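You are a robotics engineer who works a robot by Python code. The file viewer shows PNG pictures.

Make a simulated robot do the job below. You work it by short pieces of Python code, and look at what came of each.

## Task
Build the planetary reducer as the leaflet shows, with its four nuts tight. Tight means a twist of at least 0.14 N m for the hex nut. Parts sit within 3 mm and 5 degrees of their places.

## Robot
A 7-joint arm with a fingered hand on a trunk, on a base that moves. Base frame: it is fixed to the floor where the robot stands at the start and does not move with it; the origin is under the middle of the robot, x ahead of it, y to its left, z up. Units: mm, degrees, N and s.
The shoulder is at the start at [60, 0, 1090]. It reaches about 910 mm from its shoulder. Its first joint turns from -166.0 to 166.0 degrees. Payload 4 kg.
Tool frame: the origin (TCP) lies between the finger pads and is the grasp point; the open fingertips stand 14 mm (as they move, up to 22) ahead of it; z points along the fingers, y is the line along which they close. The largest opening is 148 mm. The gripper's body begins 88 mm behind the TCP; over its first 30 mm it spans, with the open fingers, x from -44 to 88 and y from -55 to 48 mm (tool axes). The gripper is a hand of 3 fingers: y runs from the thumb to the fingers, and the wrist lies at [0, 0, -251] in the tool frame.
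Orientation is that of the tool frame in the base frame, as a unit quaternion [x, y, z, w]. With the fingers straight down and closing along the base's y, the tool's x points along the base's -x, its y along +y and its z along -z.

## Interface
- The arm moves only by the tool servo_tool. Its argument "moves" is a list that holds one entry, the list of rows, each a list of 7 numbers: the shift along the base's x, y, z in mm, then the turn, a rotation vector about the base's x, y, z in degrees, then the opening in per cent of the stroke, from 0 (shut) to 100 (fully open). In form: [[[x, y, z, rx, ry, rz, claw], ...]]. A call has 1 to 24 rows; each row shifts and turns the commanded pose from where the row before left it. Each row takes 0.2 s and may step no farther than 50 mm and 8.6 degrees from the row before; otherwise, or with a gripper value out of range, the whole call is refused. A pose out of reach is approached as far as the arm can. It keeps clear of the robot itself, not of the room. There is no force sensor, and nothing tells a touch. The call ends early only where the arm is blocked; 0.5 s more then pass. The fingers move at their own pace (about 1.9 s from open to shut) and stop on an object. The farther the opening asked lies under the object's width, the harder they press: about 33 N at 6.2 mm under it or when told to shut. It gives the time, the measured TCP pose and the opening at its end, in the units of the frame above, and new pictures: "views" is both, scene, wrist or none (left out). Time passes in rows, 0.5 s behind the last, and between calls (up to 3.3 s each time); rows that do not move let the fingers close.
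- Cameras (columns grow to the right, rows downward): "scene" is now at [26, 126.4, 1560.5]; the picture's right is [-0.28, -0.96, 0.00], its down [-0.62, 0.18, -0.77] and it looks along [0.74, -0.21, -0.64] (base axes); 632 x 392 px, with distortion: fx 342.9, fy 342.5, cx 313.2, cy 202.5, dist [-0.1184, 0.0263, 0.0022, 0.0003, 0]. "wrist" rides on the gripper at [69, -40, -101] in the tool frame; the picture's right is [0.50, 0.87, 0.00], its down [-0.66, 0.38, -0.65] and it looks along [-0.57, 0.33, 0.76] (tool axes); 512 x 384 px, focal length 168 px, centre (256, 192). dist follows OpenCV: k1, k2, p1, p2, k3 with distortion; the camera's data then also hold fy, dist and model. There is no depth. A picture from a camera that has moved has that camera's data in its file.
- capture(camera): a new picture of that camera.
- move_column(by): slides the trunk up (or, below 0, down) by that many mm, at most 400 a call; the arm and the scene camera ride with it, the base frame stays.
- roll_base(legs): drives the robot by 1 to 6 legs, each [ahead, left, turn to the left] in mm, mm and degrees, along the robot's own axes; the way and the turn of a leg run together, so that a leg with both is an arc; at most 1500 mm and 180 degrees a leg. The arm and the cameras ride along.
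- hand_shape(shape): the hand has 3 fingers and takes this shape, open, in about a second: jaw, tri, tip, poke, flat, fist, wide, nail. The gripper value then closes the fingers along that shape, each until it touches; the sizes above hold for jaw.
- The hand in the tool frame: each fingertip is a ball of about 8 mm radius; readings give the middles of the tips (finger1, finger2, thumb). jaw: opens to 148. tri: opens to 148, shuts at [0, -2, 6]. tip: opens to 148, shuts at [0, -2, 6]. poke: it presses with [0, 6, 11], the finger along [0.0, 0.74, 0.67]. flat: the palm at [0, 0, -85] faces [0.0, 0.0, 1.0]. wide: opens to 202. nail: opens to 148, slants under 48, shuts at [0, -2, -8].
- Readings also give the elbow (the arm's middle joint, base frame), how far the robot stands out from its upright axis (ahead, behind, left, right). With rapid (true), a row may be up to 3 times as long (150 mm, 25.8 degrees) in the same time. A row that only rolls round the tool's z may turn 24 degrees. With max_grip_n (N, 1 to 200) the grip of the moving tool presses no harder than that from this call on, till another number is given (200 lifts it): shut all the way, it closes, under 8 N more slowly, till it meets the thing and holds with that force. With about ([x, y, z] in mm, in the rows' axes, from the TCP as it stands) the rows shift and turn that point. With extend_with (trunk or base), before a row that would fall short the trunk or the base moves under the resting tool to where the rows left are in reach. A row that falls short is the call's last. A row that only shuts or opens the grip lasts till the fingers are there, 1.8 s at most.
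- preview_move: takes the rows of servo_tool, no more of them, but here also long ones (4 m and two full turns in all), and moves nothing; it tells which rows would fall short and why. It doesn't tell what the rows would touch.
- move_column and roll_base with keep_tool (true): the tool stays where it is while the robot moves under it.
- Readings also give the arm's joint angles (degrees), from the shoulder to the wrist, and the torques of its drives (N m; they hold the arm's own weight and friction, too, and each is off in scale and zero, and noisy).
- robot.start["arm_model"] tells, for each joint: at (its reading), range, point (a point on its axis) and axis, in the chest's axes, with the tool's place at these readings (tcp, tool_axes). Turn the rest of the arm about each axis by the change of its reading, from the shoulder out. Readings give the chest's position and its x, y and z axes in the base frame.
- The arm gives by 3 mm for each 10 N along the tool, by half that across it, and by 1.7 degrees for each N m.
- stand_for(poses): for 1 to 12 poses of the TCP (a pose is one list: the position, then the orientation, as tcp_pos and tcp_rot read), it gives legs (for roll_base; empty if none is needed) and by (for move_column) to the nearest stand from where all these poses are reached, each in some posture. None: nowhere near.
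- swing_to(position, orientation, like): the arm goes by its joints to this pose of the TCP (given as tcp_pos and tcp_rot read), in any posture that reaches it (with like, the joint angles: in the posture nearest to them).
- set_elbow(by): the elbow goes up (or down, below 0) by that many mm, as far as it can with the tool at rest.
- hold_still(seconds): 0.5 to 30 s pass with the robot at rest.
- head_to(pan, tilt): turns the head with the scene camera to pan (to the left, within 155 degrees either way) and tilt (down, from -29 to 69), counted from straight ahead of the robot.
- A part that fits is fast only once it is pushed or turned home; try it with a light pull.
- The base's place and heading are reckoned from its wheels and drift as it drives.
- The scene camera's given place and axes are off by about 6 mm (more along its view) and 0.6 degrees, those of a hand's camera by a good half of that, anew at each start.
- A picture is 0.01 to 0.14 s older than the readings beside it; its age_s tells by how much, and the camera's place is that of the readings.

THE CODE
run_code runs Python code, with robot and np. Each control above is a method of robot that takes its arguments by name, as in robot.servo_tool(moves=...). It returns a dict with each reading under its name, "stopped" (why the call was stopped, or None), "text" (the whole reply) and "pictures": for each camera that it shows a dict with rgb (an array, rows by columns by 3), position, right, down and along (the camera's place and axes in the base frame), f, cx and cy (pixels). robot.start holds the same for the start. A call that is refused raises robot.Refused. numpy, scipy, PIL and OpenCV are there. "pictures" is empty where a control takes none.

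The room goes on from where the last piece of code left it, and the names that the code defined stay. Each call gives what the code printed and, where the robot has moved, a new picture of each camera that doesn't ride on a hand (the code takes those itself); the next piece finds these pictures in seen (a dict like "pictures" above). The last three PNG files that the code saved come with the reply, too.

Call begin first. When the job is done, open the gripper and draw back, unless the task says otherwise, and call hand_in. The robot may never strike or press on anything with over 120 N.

Request:
begin()

```text
The code runs in /workdir/runs/start0.
clock: 0.0
tcp_pos: [365.6, -152.2, 1109.5]
tcp_rot: [0.0, 1.0, 0.0, 0.0]
gripper_width: 147.8
shape: jaw
fingertips: [[71.0, 41.3, 6.8], [-71.8, 41.6, 6.7], [0.4, -82.2, 6.9]]
joint angles: [-29.6, -3.9, -53.6, 110.8, -3.3, 71.6, -112.9]
joint torques: [-0.8, -3.01, 0.67, -6.19, 0.09, 0.14, 0.01]
elbow: [73.2, -27.4, 1428.2]
trunk travel left (down, up): [-525.0, 65.0]
robot x, y, heading: [-2.1, -4.1, 0.1]
stands out: [448.0, 285.0, 318.0, 261.0]
chest position: [0.2, 1.4, 1089.7]
chest axes: [[1.0, 0.0, 0.0], [0.0, 1.0, 0.0], [0.0, 0.0, 1.0]]
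head pan, tilt: [-16.0, 40.0]
at 0 s; pictures: scene
```

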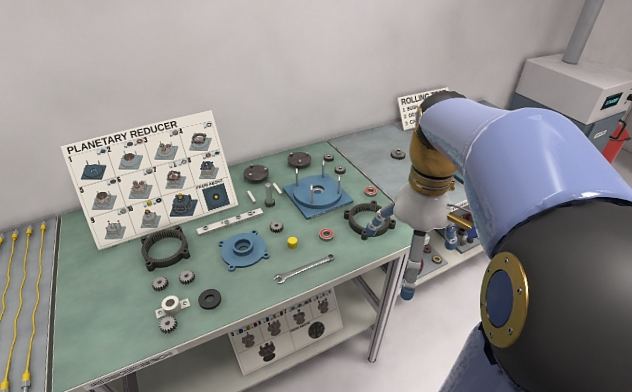

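```python
import cv2, json
from PIL import Image
s=robot.start
for k,v in s.items():
    if k not in('pictures',): print(k, v)
p=s['pictures']['scene']
print({k:v for k,v in p.items() if k!='rgb'})
im=Image.fromarray(p['rgb']).resize((632*3,392*3),Image.LANCZOS); im.save('a.png')
```

```text
stopped None
text clock: 0.0
tcp_pos: [365.6, -152.2, 1109.5]
tcp_rot: [0.0, 1.0, 0.0, 0.0]
gripper_width: 147.8
shape: jaw
fingertips: [[71.0, 41.3, 6.8], [-71.8, 41.6, 6.7], [0.4, -82.2, 6.9]]
joint angles: [-29.6, -3.9, -53.6, 110.8, -3.3, 71.6, -112.9]
joint torques: [-0.8, -3.01, 0.67, -6.19, 0.09, 0.14, 0.01]
elbow: [73.2, -27.4, 1428.2]
trunk travel left (down, up): [-525.0, 65.0]
robot x, y, heading: [-2.1, -4.1, 0.1]
stands out: [448.0, 285.0, 318.0, 261.0]
chest position: [0.2, 1.4, 1089.7]
chest axes: [[1.0, 0.0, 0.0], [0.0, 1.0, 0.0], [0.0, 0.0, 1.0]]
head pan, tilt: [-16.0, 40.0]
clock 0.0
tcp_pos [365.6, -152.2, 1109.5]
tcp_rot [0.0, 1.0, 0.0, 0.0]
gripper_width 147.8
shape jaw
fingertips [[71.0, 41.3, 6.8], [-71.8, 41.6, 6.7], [0.4, -82.2, 6.9]]
joint angles [-29.6, -3.9, -53.6, 110.8, -3.3, 71.6, -112.9]
joint torques [-0.8, -3.01, 0.67, -6.19, 0.09, 0.14, 0.01]
elbow [73.2, -27.4, 1428.2]
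trunk travel left (down, up) [-525.0, 65.0]
robot x, y, heading [-2.1, -4.1, 0.1]
stands out [448.0, 285.0, 318.0, 261.0]
chest position [0.2, 1.4, 1089.7]
chest axes [[1.0, 0.0, 0.0], [0.0, 1.0, 0.0], [0.0, 0.0, 1.0]]
head pan, tilt [-16.0, 40.0]
arm_model {'at': [-29.56, -3.91, -53.6, 110.76, -3.31, 71.61, -112.92], 'range': [[-164.0, 164.0], [-84.0, 118.0], [-147.0, 147.0], [2.0, 147.0], [-164.0, 164.0], [-115.0, 115.0], [-172.0, 172.0]], 'point': [[60.0, 0.0, -161.7], [60.0, 0.0, 0.2], [54.0, -3.4, 100.9], [73.3, -26.3, 337.5], [173.5, -70.9, 339.4], [365.7, -152.2, 269.9], [365.7, -152.2, 199.9]], 'axis': [[0.0, 0.0, -1.0], [-0.4934, 0.8698, 0.0], [-0.0593, -0.0337, 0.9977], [0.4057, 0.9124, 0.0549], [0.8739, -0.3696, -0.3158], [0.3895, 0.921, 0.0001], [-0.0003, 0.0002, -1.0]], 'slides': [False, False, False, False, False, False, False], 'tcp': [365.6, -152.2, 19.3], 'tool_axes': [[-1.0, 0.0, 0.0003], [0.0, 1.0, 0.0002], [-0.0003, 0.0002, -1.0]]}
{'position': array([  26. ,  126.4, 1560.5]), 'right': array([-0.2756, -0.9613,  0.    ]), 'down': array([-0.6182,  0.1772, -0.7658]), 'along': array([ 0.7362, -0.2111, -0.6431]), 'f': 342.9, 'cx': 313.2, 'cy': 202.5, 'fy': 342.5, 'dist': array([-0.1184,  0.0263,  0.0022,  0.0003,  0.    ]), 'model': 'radial', 'age_s': 0.047}
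at 0 s; pictures: a.png
```

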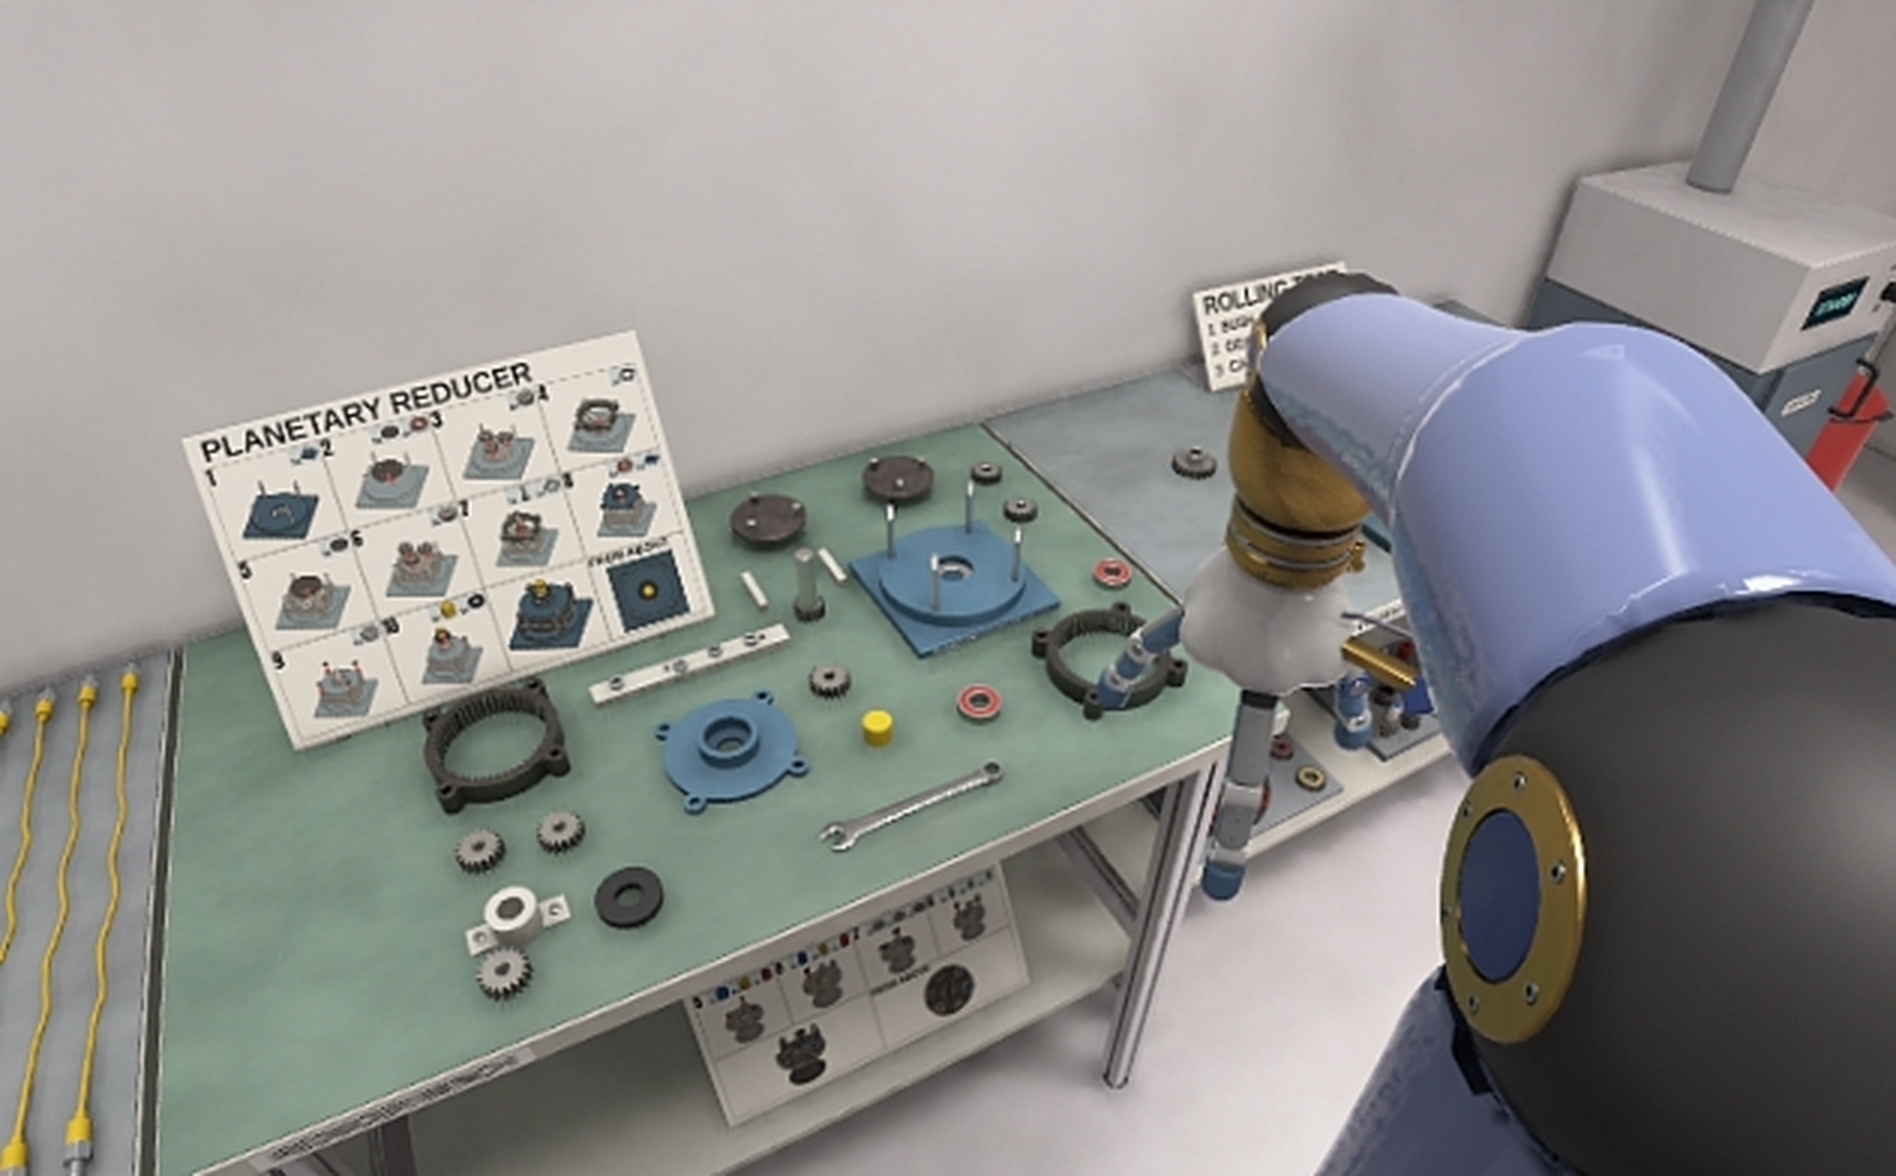

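```python
import time
from scipy.spatial.transform import Rotation as Rot
np.set_printoptions(precision=2,suppress=True,linewidth=160)
def save(p,name='a.png',s=2,crop=None):
    rgb=p['rgb'] if isinstance(p,dict) else p
    if crop is not None:
        x0,y0,x1,y1=[int(v) for v in crop]; rgb=rgb[max(0,y0):y1,max(0,x0):x1]
    Image.fromarray(rgb).resize((int(rgb.shape[1]*s),int(rgb.shape[0]*s)),Image.BICUBIC).save(name)
def Kd(p):
    K=np.array([[p['f'],0,p['cx']],[0,p.get('fy',p['f']),p['cy']],[0,0,1.]])
    d=np.array(p.get('dist',np.zeros(5)),float)
    return K,d
def Rc(p): return np.array([p['right'],p['down'],p['along']],float).T
def ray(p,u,v):
    K,d=Kd(p)
    n=cv2.undistortPointsIter(np.array([[[u,v]]],float),K,d,None,None,(3,50,1e-9))[0,0]
    r=Rc(p)@np.array([n[0],n[1],1]); return r/np.linalg.norm(r)
def onz(p,u,v,z):
    r=ray(p,u,v); o=np.array(p['position'],float); return o+r*(z-o[2])/r[2]
def proj(p,P):
    K,d=Kd(p); P=np.atleast_2d(np.array(P,float))
    c=(P-p['position'])@Rc(p)
    return cv2.projectPoints(c.reshape(-1,1,3),np.zeros(3),np.zeros(3),K,d)[0].reshape(-1,2)
def tri(obs):
    A=np.zeros((3,3));b=np.zeros(3)
    for p,u,v in obs:
        r=ray(p,u,v);M=np.eye(3)-np.outer(r,r);A+=M;b+=M@p['position']
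    X=np.linalg.solve(A,b)
    return X,[ (proj(p,X)[0]-[u,v]) for p,u,v in obs]
r=robot.capture(camera='wrist')
print(r['text'])
w=r['pictures']['wrist']; print({k:v for k,v in w.items() if k!='rgb'})
save(w)
for z in (700,750,800,850,900):
    print(z,[onz(p,u/3,v/3,z)[:2] for u,v in [(165,1176),(1230,740),(985,425),(180,650),(955,570),(300,750),(715,615)]])
```

```text
taken
{'position': array([ 297.2, -191.3, 1208.5]), 'right': array([-0.5 ,  0.87, -0.  ]), 'down': array([0.66, 0.38, 0.65]), 'along': array([ 0.57,  0.33, -0.76]), 'f': 167.6, 'cx': 256.0, 'cy': 192.0, 'age_s': 0.022}
700 [array([483.49, 666.41]), array([ 694.62, -409.2 ]), array([1443.84, -358.51]), array([1206.65,  833.07]), array([1081.65, -198.09]), array([969.78, 631.09]), array([1077.02,  128.12])]
750 [array([456.9 , 635.03]), array([ 655.77, -378.08]), array([1361.45, -330.33]), array([1138.05,  792.01]), array([1020.31, -179.23]), array([914.94, 601.76]), array([1015.95,  128.02])]
800 [array([430.32, 603.65]), array([ 616.92, -346.96]), array([1279.07, -302.16]), array([1069.45,  750.95]), array([ 958.97, -160.38]), array([860.11, 572.44]), array([954.88, 127.92])]
850 [array([403.74, 572.27]), array([ 578.07, -315.83]), array([1196.68, -273.98]), array([1000.85,  709.88]), array([ 897.63, -141.53]), array([805.27, 543.11]), array([893.81, 127.82])]
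900 [array([377.16, 540.9 ]), array([ 539.22, -284.71]), array([1114.3 , -245.81]), array([932.24, 668.82]), array([ 836.29, -122.67]), array([750.43, 513.79]), array([832.74, 127.72])]
at 0 s; pictures: a.png
```

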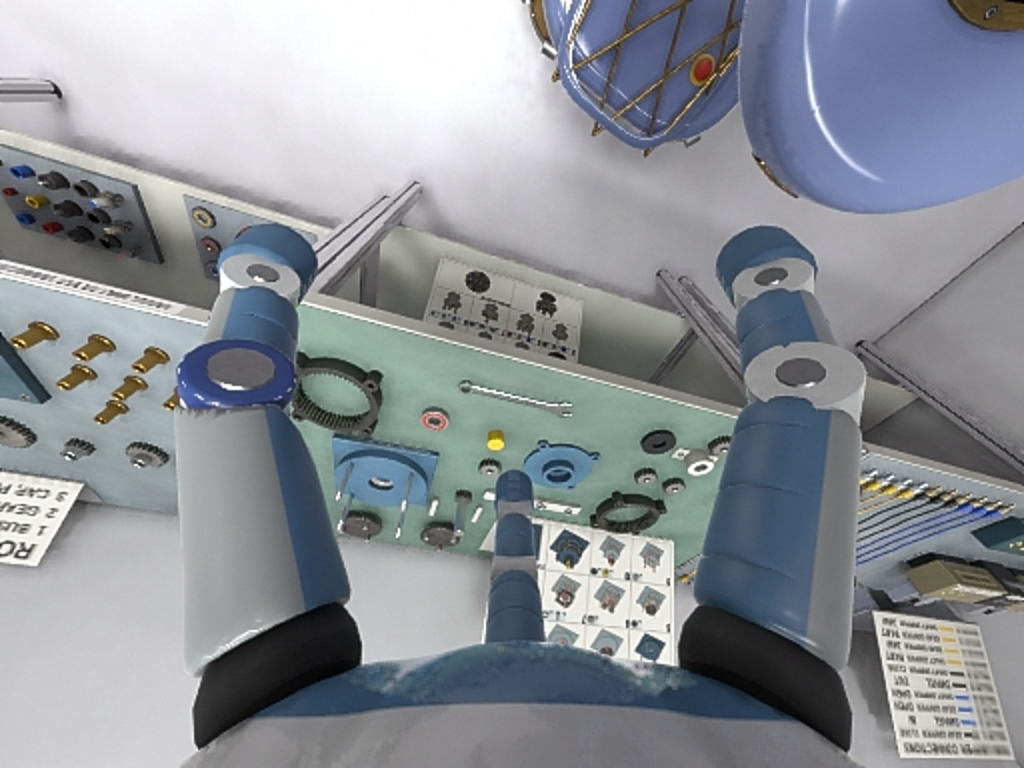

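```python
for n,a,b in [('yel',(877,722),(496,441)),('brg',(979,700),(435,420)),('blk',(629,893),(658,441)),('spanring',(993,771),(466,386)),('basehole',(955,570),(382,483))]:
    print(n,tri([(p,a[0]/3,a[1]/3),(w,b[0]/2,b[1]/2)]))
```

```text
yel (array([682.2 ,  -0.92, 857.92]), [array([0.06, 0.89]), array([-0.38,  0.68])])
brg (array([ 690.81, -103.89,  851.42]), [array([0.02, 0.58]), array([-0.31,  0.46])])
blk (array([556.53, 237.53, 849.96]), [array([0.26, 1.13]), array([-0.32,  0.77])])
spanring (array([605.52, -90.4 , 847.15]), [array([0.09, 0.41]), array([-0.18,  0.35])])
basehole (array([ 865.38, -131.21,  874.51]), [array([-0.11,  0.44]), array([-0.34,  0.32])])
at 0 s; pictures: none, as the robot has not moved
```

```python
r=robot.head_to(pan=10,tilt=69)
print(r['text'])
save(r['pictures']['scene'],'a.png',2)
```

```text
clock: 1.3
tcp_pos: [365.6, -152.2, 1109.5]
tcp_rot: [0.0, 1.0, 0.0, 0.0]
gripper_width: 147.8
shape: jaw
fingertips: [[71.0, 41.3, 6.8], [-71.8, 41.6, 6.7], [0.4, -82.2, 6.9]]
joint angles: [-29.6, -3.9, -53.6, 110.8, -3.3, 71.6, -112.9]
joint torques: [-0.63, -3.18, 0.85, -6.25, 0.06, 0.1, 0.0]
elbow: [73.2, -27.4, 1428.2]
trunk travel left (down, up): [-525.0, 65.0]
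robot x, y, heading: [-2.1, -4.1, 0.1]
stands out: [448.0, 285.0, 339.0, 261.0]
chest position: [0.2, 1.4, 1089.7]
chest axes: [[1.0, 0.0, 0.0], [0.0, 1.0, 0.0], [0.0, 0.0, 1.0]]
head pan, tilt: [10.0, 68.6]
at 1 s; pictures: scene, a.png
```

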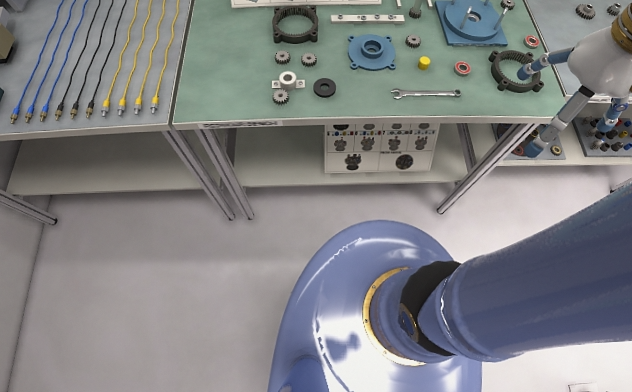

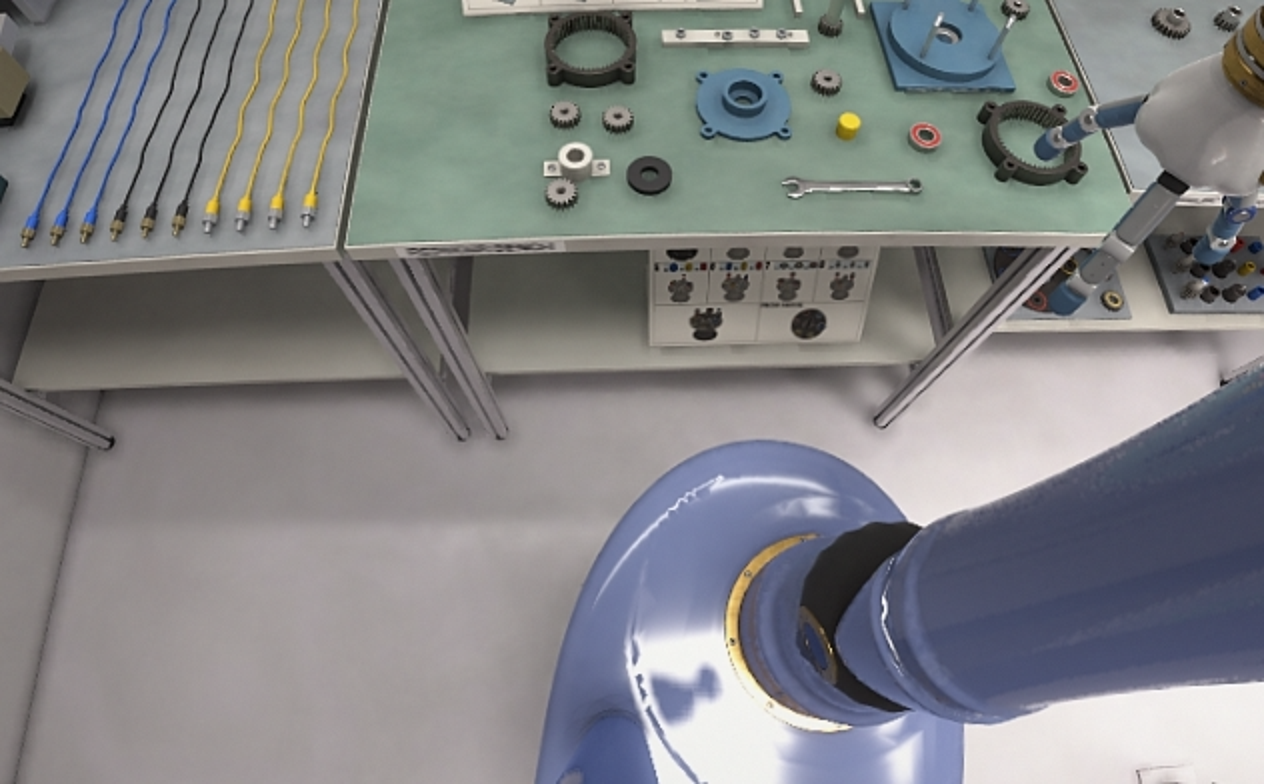

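```python
p2=r['pictures']['scene']
print(onz(p2,878/2,425/2,0),onz(p2,500/2,438/2,0), [onz(p2,760/2,440/2,z) for z in (850,900,950,1000)],[onz(p2,700/2,370/2,z) for z in (100,200,300,400)])
print([onz(p2,u/2,v/2,845) for u,v in[(347,247),(1130,233)]])
r=robot.roll_base(legs=[[0,0,11],[160,100,0]])
print(r['text'])
r=robot.head_to(pan=0,tilt=42)
save(r['pictures']['scene'],'a.png',3)
```

```text
[ 639.2  -337.28    0.  ] [450.79 542.92   0.  ] [array([242.54,  63.75, 850.  ]), array([224.32,  70.99, 900.  ]), array([206.1 ,  78.24, 950.  ]), array([ 187.88,   85.48, 1000.  ])] [array([659.56, 107.93, 100.  ]), array([613.02, 111.67, 200.  ]), array([566.48, 115.42, 300.  ]), array([519.94, 119.16, 400.  ])]
[array([401.88, 574.08, 845.  ]), array([ 604.84, -384.78,  845.  ])]
clock: 4.0
tcp_pos: [526.7, 47.3, 1108.1]
tcp_rot: [-0.095, 0.995, -0.001, -0.001]
gripper_width: 147.8
shape: jaw
fingertips: [[71.0, 41.3, 6.8], [-71.8, 41.6, 6.7], [0.4, -82.2, 6.9]]
joint angles: [-29.6, -3.9, -53.6, 110.8, -3.3, 71.6, -112.9]
joint torques: [-1.02, -2.79, 0.8, -6.24, 0.05, 0.16, 0.04]
elbow: [217.1, 115.9, 1428.0]
trunk travel left (down, up): [-525.0, 65.0]
robot x, y, heading: [138.1, 128.8, 10.8]
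stands out: [449.0, 312.0, 339.0, 313.0]
chest position: [140.0, 127.4, 1090.1]
chest axes: [[0.982, 0.1889, -0.0003], [-0.1889, 0.982, -0.0003], [0.0003, 0.0004, 1.0]]
head pan, tilt: [10.0, 68.6]
at 5 s; pictures: scene, a.png
```

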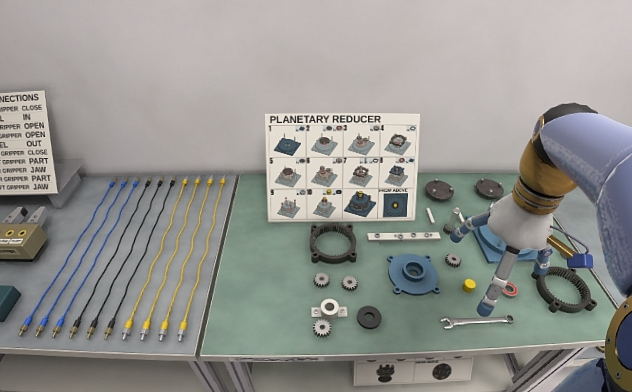

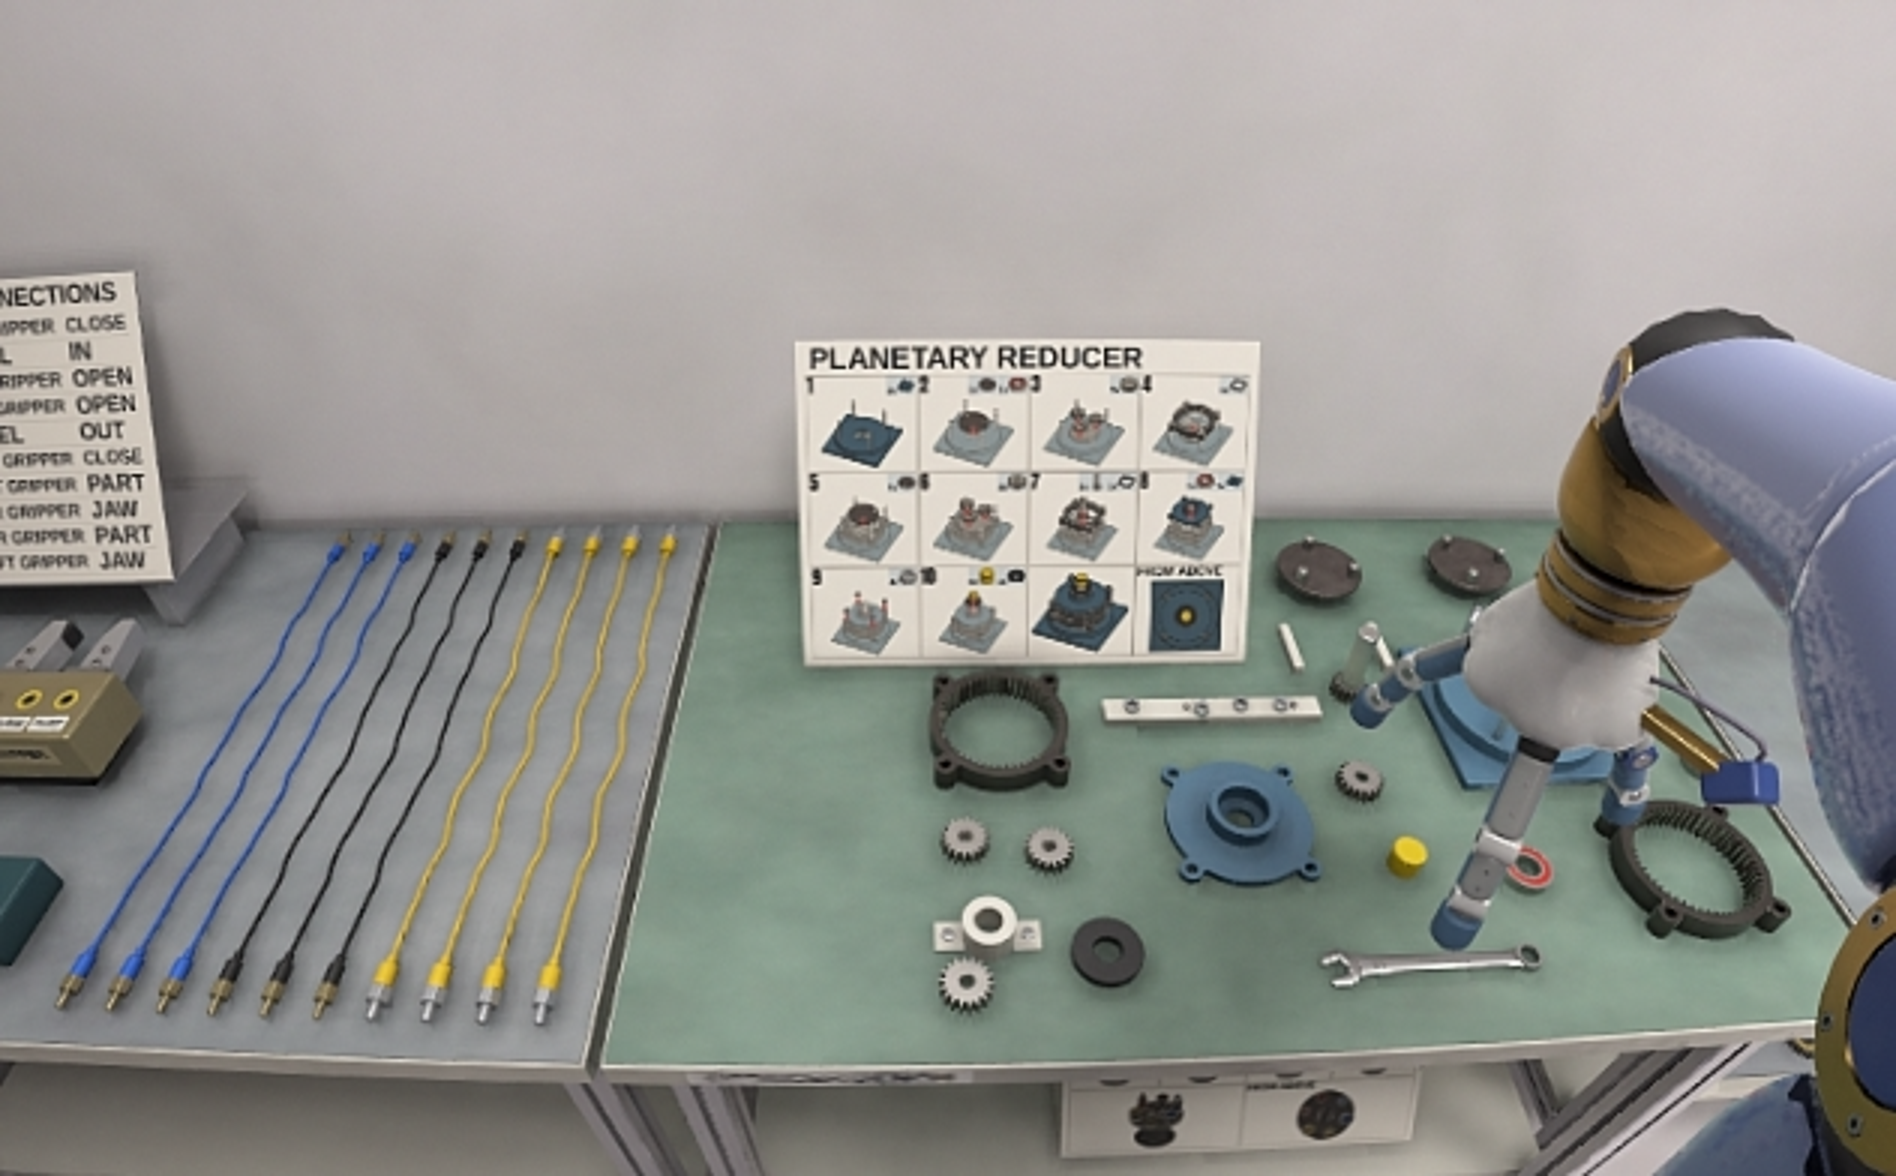

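```python
p3=r['pictures']['scene']
C=[]
for a,b in [((181,438),(795,341)),((633,330),(1260,341)),((716,614),(1247,664)),((296,750),(804,665))]:
    X,e=tri([(p,a[0]/3,a[1]/3),(p3,b[0]/3,b[1]/3)]);print(X,e);C.append(X)
for n,a,b in [('yel',(877,722),(1409,851)),('blk',(629,893),(1108,946)),('spanring',(993,771),(1527,957)),('tblcorner',(165,1190),(601,1068))]:
    print(n,tri([(p,a[0]/3,a[1]/3),(p3,b[0]/3,b[1]/3)]))
print(r.keys())
```

```text
[ 900.33  552.19 1143.91] [array([-0.04,  0.25]), array([ 0.13, -0.25])]
[ 981.92  158.04 1143.29] [array([-0.01,  0.25]), array([ 0.13, -0.28])]
[834.88 127.24 897.43] [array([-0.12,  0.5 ]), array([ 0.32, -0.5 ])]
[774.68 530.46 878.34] [array([-0.05,  0.12]), array([ 0.1 , -0.12])]
yel (array([648.33,   5.86, 896.75]), [array([-0.06,  0.24]), array([ 0.18, -0.26])])
blk (array([533.02, 232.34, 885.76]), [array([-0.01,  0.04]), array([ 0.05, -0.07])])
spanring (array([579.21, -79.97, 879.28]), [array([-0.13,  0.52]), array([ 0.38, -0.53])])
tblcorner (array([387.28, 565.79, 858.75]), [array([-0.85,  1.03]), array([ 0.92, -0.69])])
dict_keys(['stopped', 'text', 'clock', 'tcp_pos', 'tcp_rot', 'gripper_width', 'shape', 'fingertips', 'joint angles', 'joint torques', 'elbow', 'trunk travel left (down, up)', 'robot x, y, heading', 'stands out', 'chest position', 'chest axes', 'head pan, tilt', 'pictures'])
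at 5 s; pictures: none, as the robot has not moved
```

```python
ST={'last':r,'grip':100.0}
def upd(r):
    if 'tcp_pos' in r: ST['last']=r
    return r
def P(): return np.array(ST['last']['tcp_pos'],float)
def R(): return Rot.from_quat(ST['last']['tcp_rot'])
def J(): return np.array(ST['last']['joint angles'],float)
def brief(r=None):
    r=r or ST['last']
    Rm=Rot.from_quat(r['tcp_rot']).as_matrix()
    print('t',r['clock'],'pos',r['tcp_pos'],'z',Rm[:,2].round(3),'y',Rm[:,1].round(3),'w',r['gripper_width'],'J',r['joint angles'],'stop',r['stopped'])
def servo(rows,**kw):
    out=None
    for i in range(0,len(rows),24):
        out=upd(robot.servo_tool(moves=[[[float(x) for x in q] for q in rows[i:i+24]]],**kw))
        ST['grip']=float(rows[min(i+23,len(rows)-1)][6])
        if out['stopped']: print('STOPPED',out['stopped']); break
    return out
def mkrows(d,rv,g=None,step=40,astep=7):
    g=ST['grip'] if g is None else g
    n=int(max(1,np.ceil(np.linalg.norm(d)/step),np.ceil(np.linalg.norm(rv)/astep)))
    return [list(np.array(d)/n)+list(np.array(rv)/n)+[g]]*n
def goto(pos=None,rot=None,g=None,step=40,astep=7,**kw):
    d=np.zeros(3) if pos is None else np.array(pos,float)-P()
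    rv=np.zeros(3) if rot is None else (rot*R().inv()).as_rotvec(degrees=True)
    return servo(mkrows(d,rv,g,step,astep),**kw)
def rel(d,rv=(0,0,0),g=None,step=40,astep=7,**kw):
    return servo(mkrows(np.array(d,float),np.array(rv,float),g,step,astep),**kw)
def cap(c='wrist'):
    q=robot.capture(camera=c)['pictures'][c]; q['tcp']=P().copy(); q['R']=R().as_matrix(); return q
def Rz(a): return Rot.from_euler('z',a,degrees=True)
def Ry(a): return Rot.from_euler('y',a,degrees=True)
def Rx(a): return Rot.from_euler('x',a,degrees=True)
DOWN=Rot.from_quat([0,1,0,0])
H=11.5
def T2B(n,u,z): return Rz(H).apply([n,u,z])
def B2T(X): return Rz(-H).apply(X)
print([B2T(c) for c in C], B2T(P()))
print(ST['last']['tcp_rot'],ST['last']['tcp_pos'])
RL=Rz(H)*Ry(-62)*DOWN*Rz(30)
print(RL.as_matrix(), RL.apply([69,-40,-101]))
tgt=T2B(790,170,1130)
print(robot.preview_move(moves=[[list(tgt-P())+list((RL*R().inv()).as_rotvec(degrees=True))+[100]]])['text'])
```

```text
[array([ 992.35,  361.61, 1143.91]), array([ 993.72,  -40.9 , 1143.29]), array([843.49, -41.76, 897.43]), array([864.89, 365.36, 878.34])] [ 525.24  -59.71 1109.6 ]
[-0.095, 0.995, -0.001, -0.001] [526.6, 46.2, 1109.6]
[[-0.5   0.06  0.87]
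 [ 0.41  0.9   0.18]
 [-0.76  0.44 -0.47]] [-124.05  -25.38  -23.  ]
every row is in reach
fingertips at the last pose, as now bent (base frame): [[713.0, 392.0, 1090.0], [783.0, 334.0, 1199.0], [741.0, 253.0, 1090.0]]
at 5 s; pictures: scene
```

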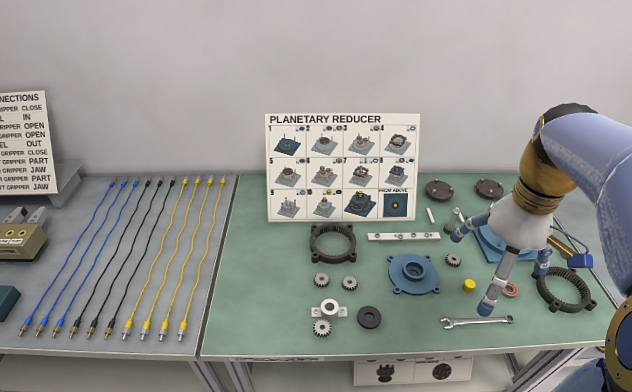

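```python
goto(T2B(720,170,1150),RL); brief()
w1=cap()
goto(T2B(720,60,1150),RL); brief()
w2=cap()
save(w1['rgb'][::-1,::-1],'a.png',2.5);save(w2['rgb'][::-1,::-1],'b.png',2.5)
```

```text
t 8.4 pos [673.7, 311.3, 1149.4] z [ 0.86  0.18 -0.47] y [0.05 0.9  0.44] w 147.8 J [60.9, -16.4, 67.4, 131.3, -24.9, -7.1, -19.7] stop None
t 9.4 pos [693.0, 201.6, 1148.5] z [ 0.87  0.17 -0.46] y [0.06 0.9  0.44] w 147.8 J [41.5, -8.0, 31.9, 133.3, -51.1, -14.4, -10.8] stop None
at 9 s; pictures: scene, a.png, b.png
```

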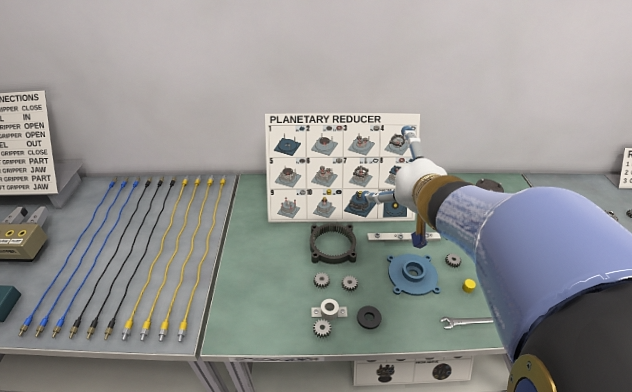

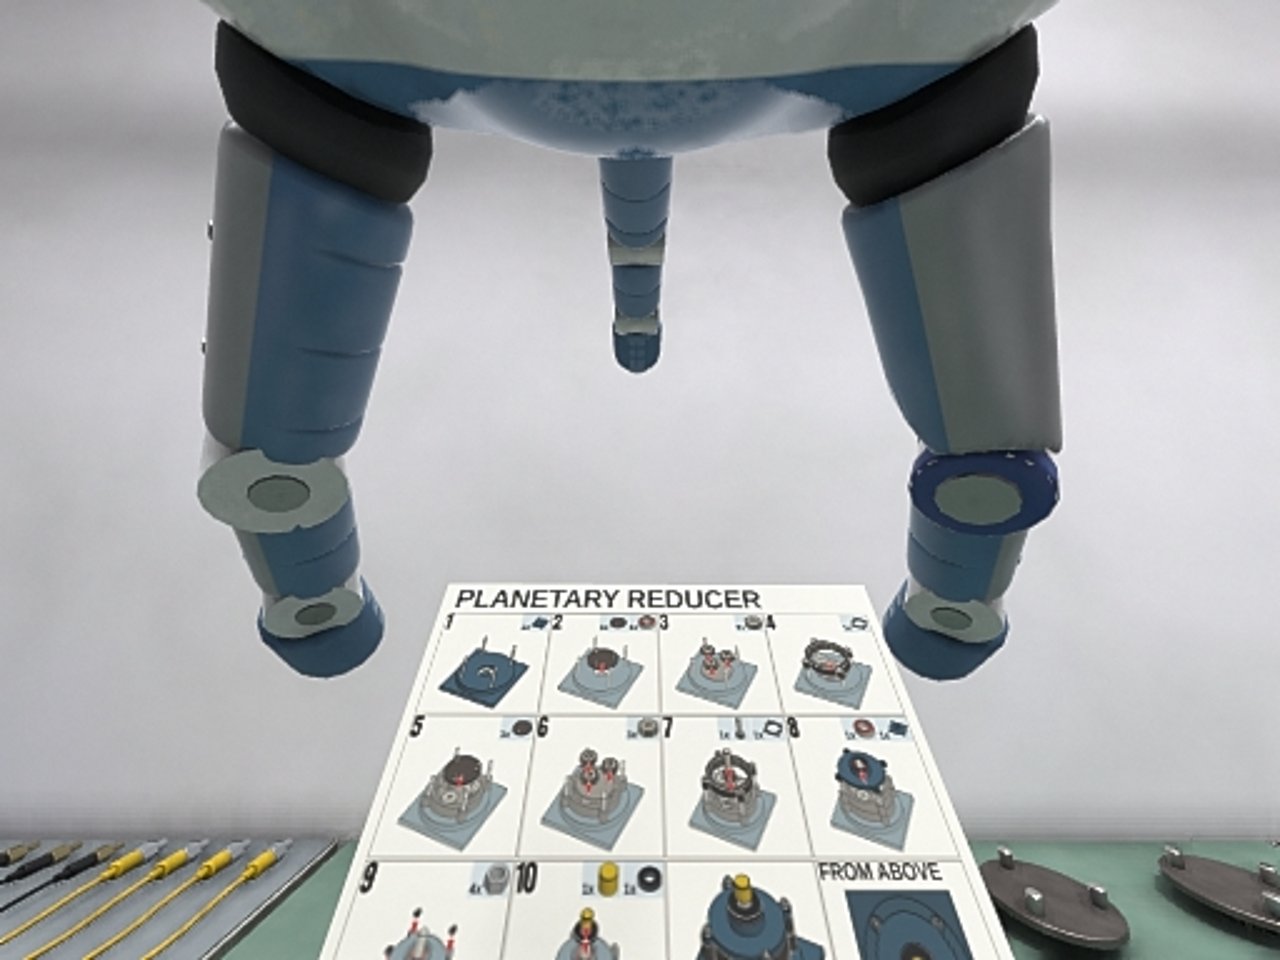

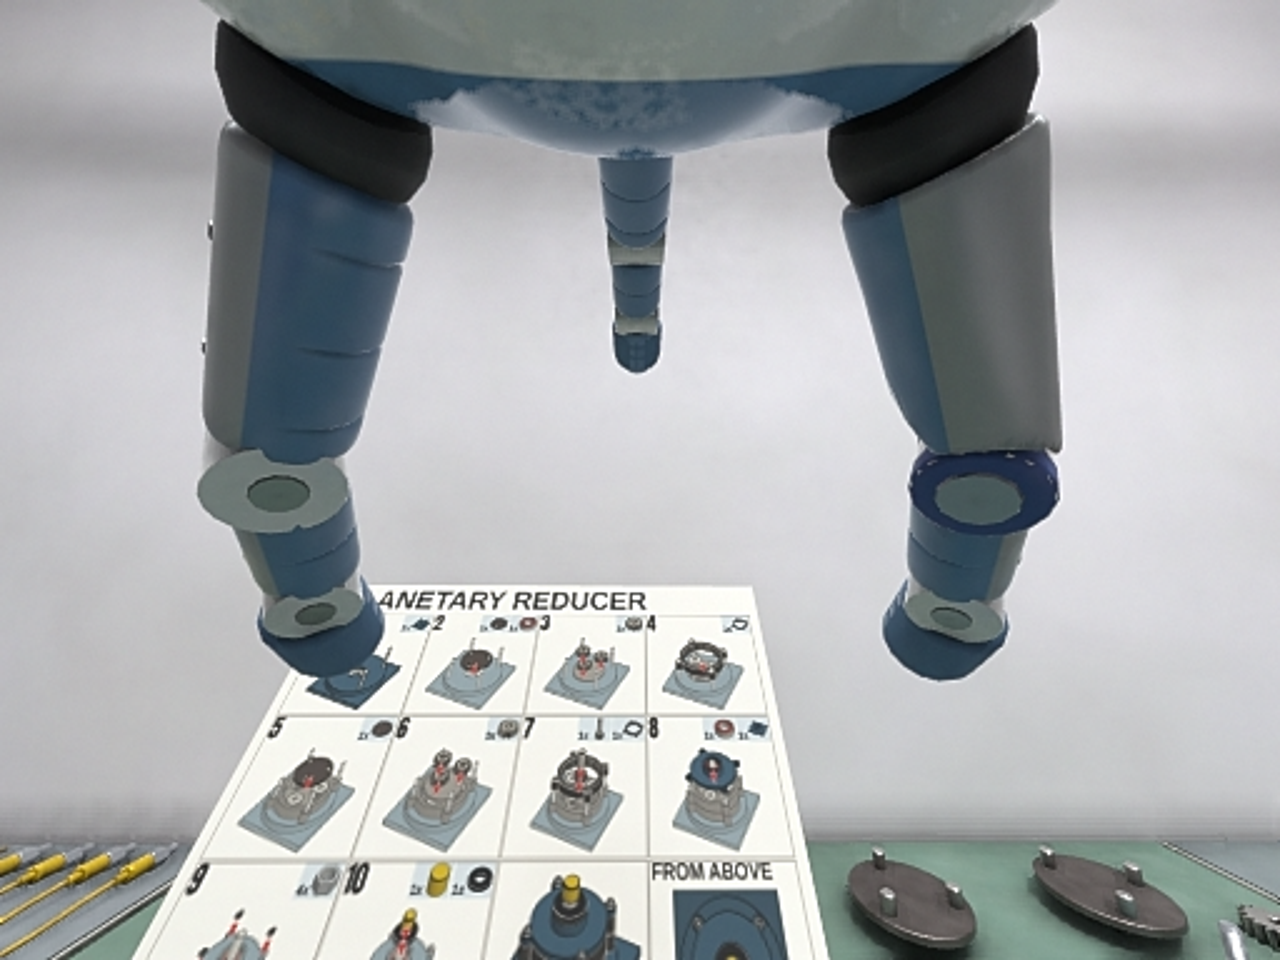

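```python
def fl(u,v,s=2.5): return (511.5-(u/s), 383.5-(v/s))
pts=[]
for a,b in [((864,585),(752,587)),((788,717),(648,717)),((816,860),(647,860)),((537,716),(397,716)),((515,860),(347,860)),((667,860),(498,860)),((660,615),(541,616)),((1034,899),(887,897))]:
    X,e=tri([(w1,*fl(*a)),(w2,*fl(*b))]);print(B2T(X),e);pts.append(B2T(X))
pts=np.array(pts[:-1]);c0=pts.mean(0);print(c0,np.linalg.svd(pts-c0)[2])
```

```text
[1041.17  -59.15 1113.71] [array([0.01, 0.02]), array([-0., -0.])]
[ 971.54   50.68 1011.97] [array([0.04, 0.26]), array([ 0.  , -0.23])]
[927.45  52.78 937.83] [array([0.04, 0.14]), array([-0. , -0.1])]
[ 967.92  254.1  1013.77] [array([-0.03,  0.37]), array([ 0.1 , -0.35])]
[927.22 255.04 937.85] [array([-0.05,  0.4 ]), array([ 0.15, -0.37])]
[925.95 152.89 938.62] [array([0.02, 0.26]), array([ 0.05, -0.23])]
[1014.9   151.89 1087.1 ] [array([0.01, 0.2 ]), array([ 0.02, -0.18])]
[ 990.99 -137.97  876.8 ] [array([0.24, 0.54]), array([-0.14, -0.49])]
[ 968.02  122.6  1005.84] [[-0.27  0.87 -0.4 ]
 [-0.44 -0.48 -0.75]
 [-0.85 -0.02  0.52]]
at 9 s; pictures: none, as the robot has not moved
```

```python
upd(robot.roll_base(legs=[[50,30,0]])); print(ST['last']['robot x, y, heading'],ST['last']['stands out']); brief()
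RL=Rz(H)*Ry(-57.5)*DOWN*Rz(30)
Ln=np.array([-0.843,0,0.537]); Lup=np.array([0.537,0,0.843]); L0=np.array([927.,0,938.])
def leafpose(u,h,d):
    cam=L0+Lup*h+np.array([0,u,0])+Ln*d
    return T2B(*cam)-RL.apply([69,-40,-101])
def rect(p,u0,u1,h0,h1,s=5):
    us=np.linspace(u0,u1,int(abs(u1-u0)*s));hs=np.linspace(h0,h1,int(abs(h1-h0)*s))
    U,Hh=np.meshgrid(us,hs)
    X=L0+Hh[...,None]*Lup+U[...,None]*np.array([0,1.,0])
    X=Rz(H).apply(X.reshape(-1,3)); q=proj(p,X).reshape(U.shape+(2,)).astype(np.float32)-0.5
    return cv2.remap(p['rgb'],q[...,0],q[...,1],cv2.INTER_CUBIC)
goto(leafpose(250,110,190),RL); brief()
a=cap()
goto(leafpose(150,110,190),RL); brief()
b=cap()
save(np.vstack([rect(a,380,-70,220,-100,2),rect(b,380,-70,220,-100,2)]),'a.png',1)
```

```text
[182.9, 167.2, 11.3] [612.0, 340.0, 329.0, 286.0]
t 10.8 pos [736.7, 239.1, 1148.7] z [ 0.87  0.17 -0.46] y [0.06 0.9  0.44] w 147.8 J [41.8, -8.0, 32.3, 133.3, -50.4, -14.2, -11.4] stop None
t 13.1 pos [884.1, 436.1, 1146.1] z [ 0.83  0.17 -0.54] y [0.09 0.9  0.42] w 147.8 J [13.1, 30.4, 40.6, 88.6, 98.3, -29.4, -164.9] stop None
t 14.6 pos [903.8, 336.6, 1149.0] z [ 0.83  0.17 -0.54] y [0.09 0.9  0.42] w 147.8 J [40.9, 37.4, 65.5, 92.8, 90.0, -31.3, -172.2] stop None
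at 15 s; pictures: scene, a.png
```

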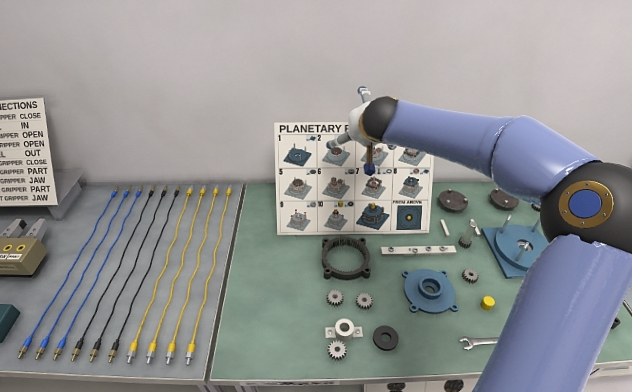

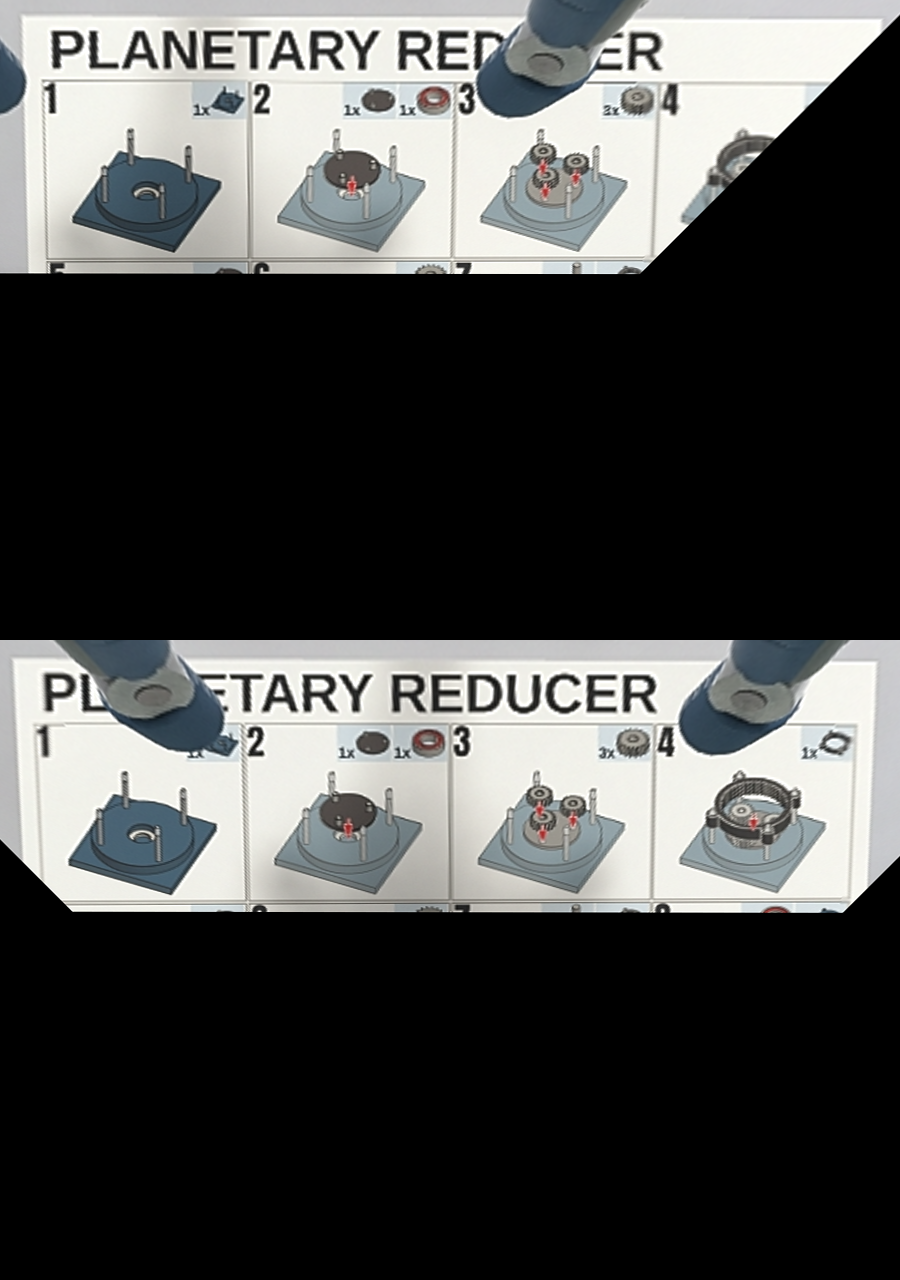

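```python
LP={}
def scan(row,cols,d=148):
    h={0:112,1:22,2:-66}[row]
    for c in cols:
        u=305-101.5*c
        goto(leafpose(u,h,d),RL,step=30); brief()
        LP[row,c]=cap()
def panel(row,c,s=7):
    h={0:112,1:22,2:-66}[row]; u=305-101.5*c
    return rect(LP[row,c],u+55,u-58,h+72,h-22,s)
scan(0,[1,0,2,3])
save(np.vstack([np.hstack([panel(0,0),panel(0,1)]),np.hstack([panel(0,2),panel(0,3)])]),'a.png',1)
```

```text
t 15.8 pos [930.1, 395.3, 1122.0] z [ 0.82  0.17 -0.54] y [0.09 0.9  0.42] w 147.8 J [27.4, 44.6, 60.2, 83.5, 85.7, -36.3, -169.8] stop None
t 17.0 pos [910.9, 498.1, 1126.6] z [ 0.83  0.17 -0.54] y [0.09 0.9  0.42] w 147.8 J [12.2, 47.9, 58.3, 75.3, 84.0, -45.4, -166.3] stop None
t 18.5 pos [937.2, 351.8, 1122.5] z [ 0.83  0.17 -0.54] y [0.09 0.9  0.42] w 147.8 J [32.2, 42.0, 57.5, 85.8, 88.6, -29.9, -172.2] stop None
t 19.2 pos [937.8, 344.9, 1123.5] z [ 0.83  0.17 -0.54] y [0.09 0.9  0.42] w 147.8 J [31.4, 40.5, 54.5, 85.9, 90.7, -27.6, -172.8] stop None
at 19 s; pictures: scene, a.png
```

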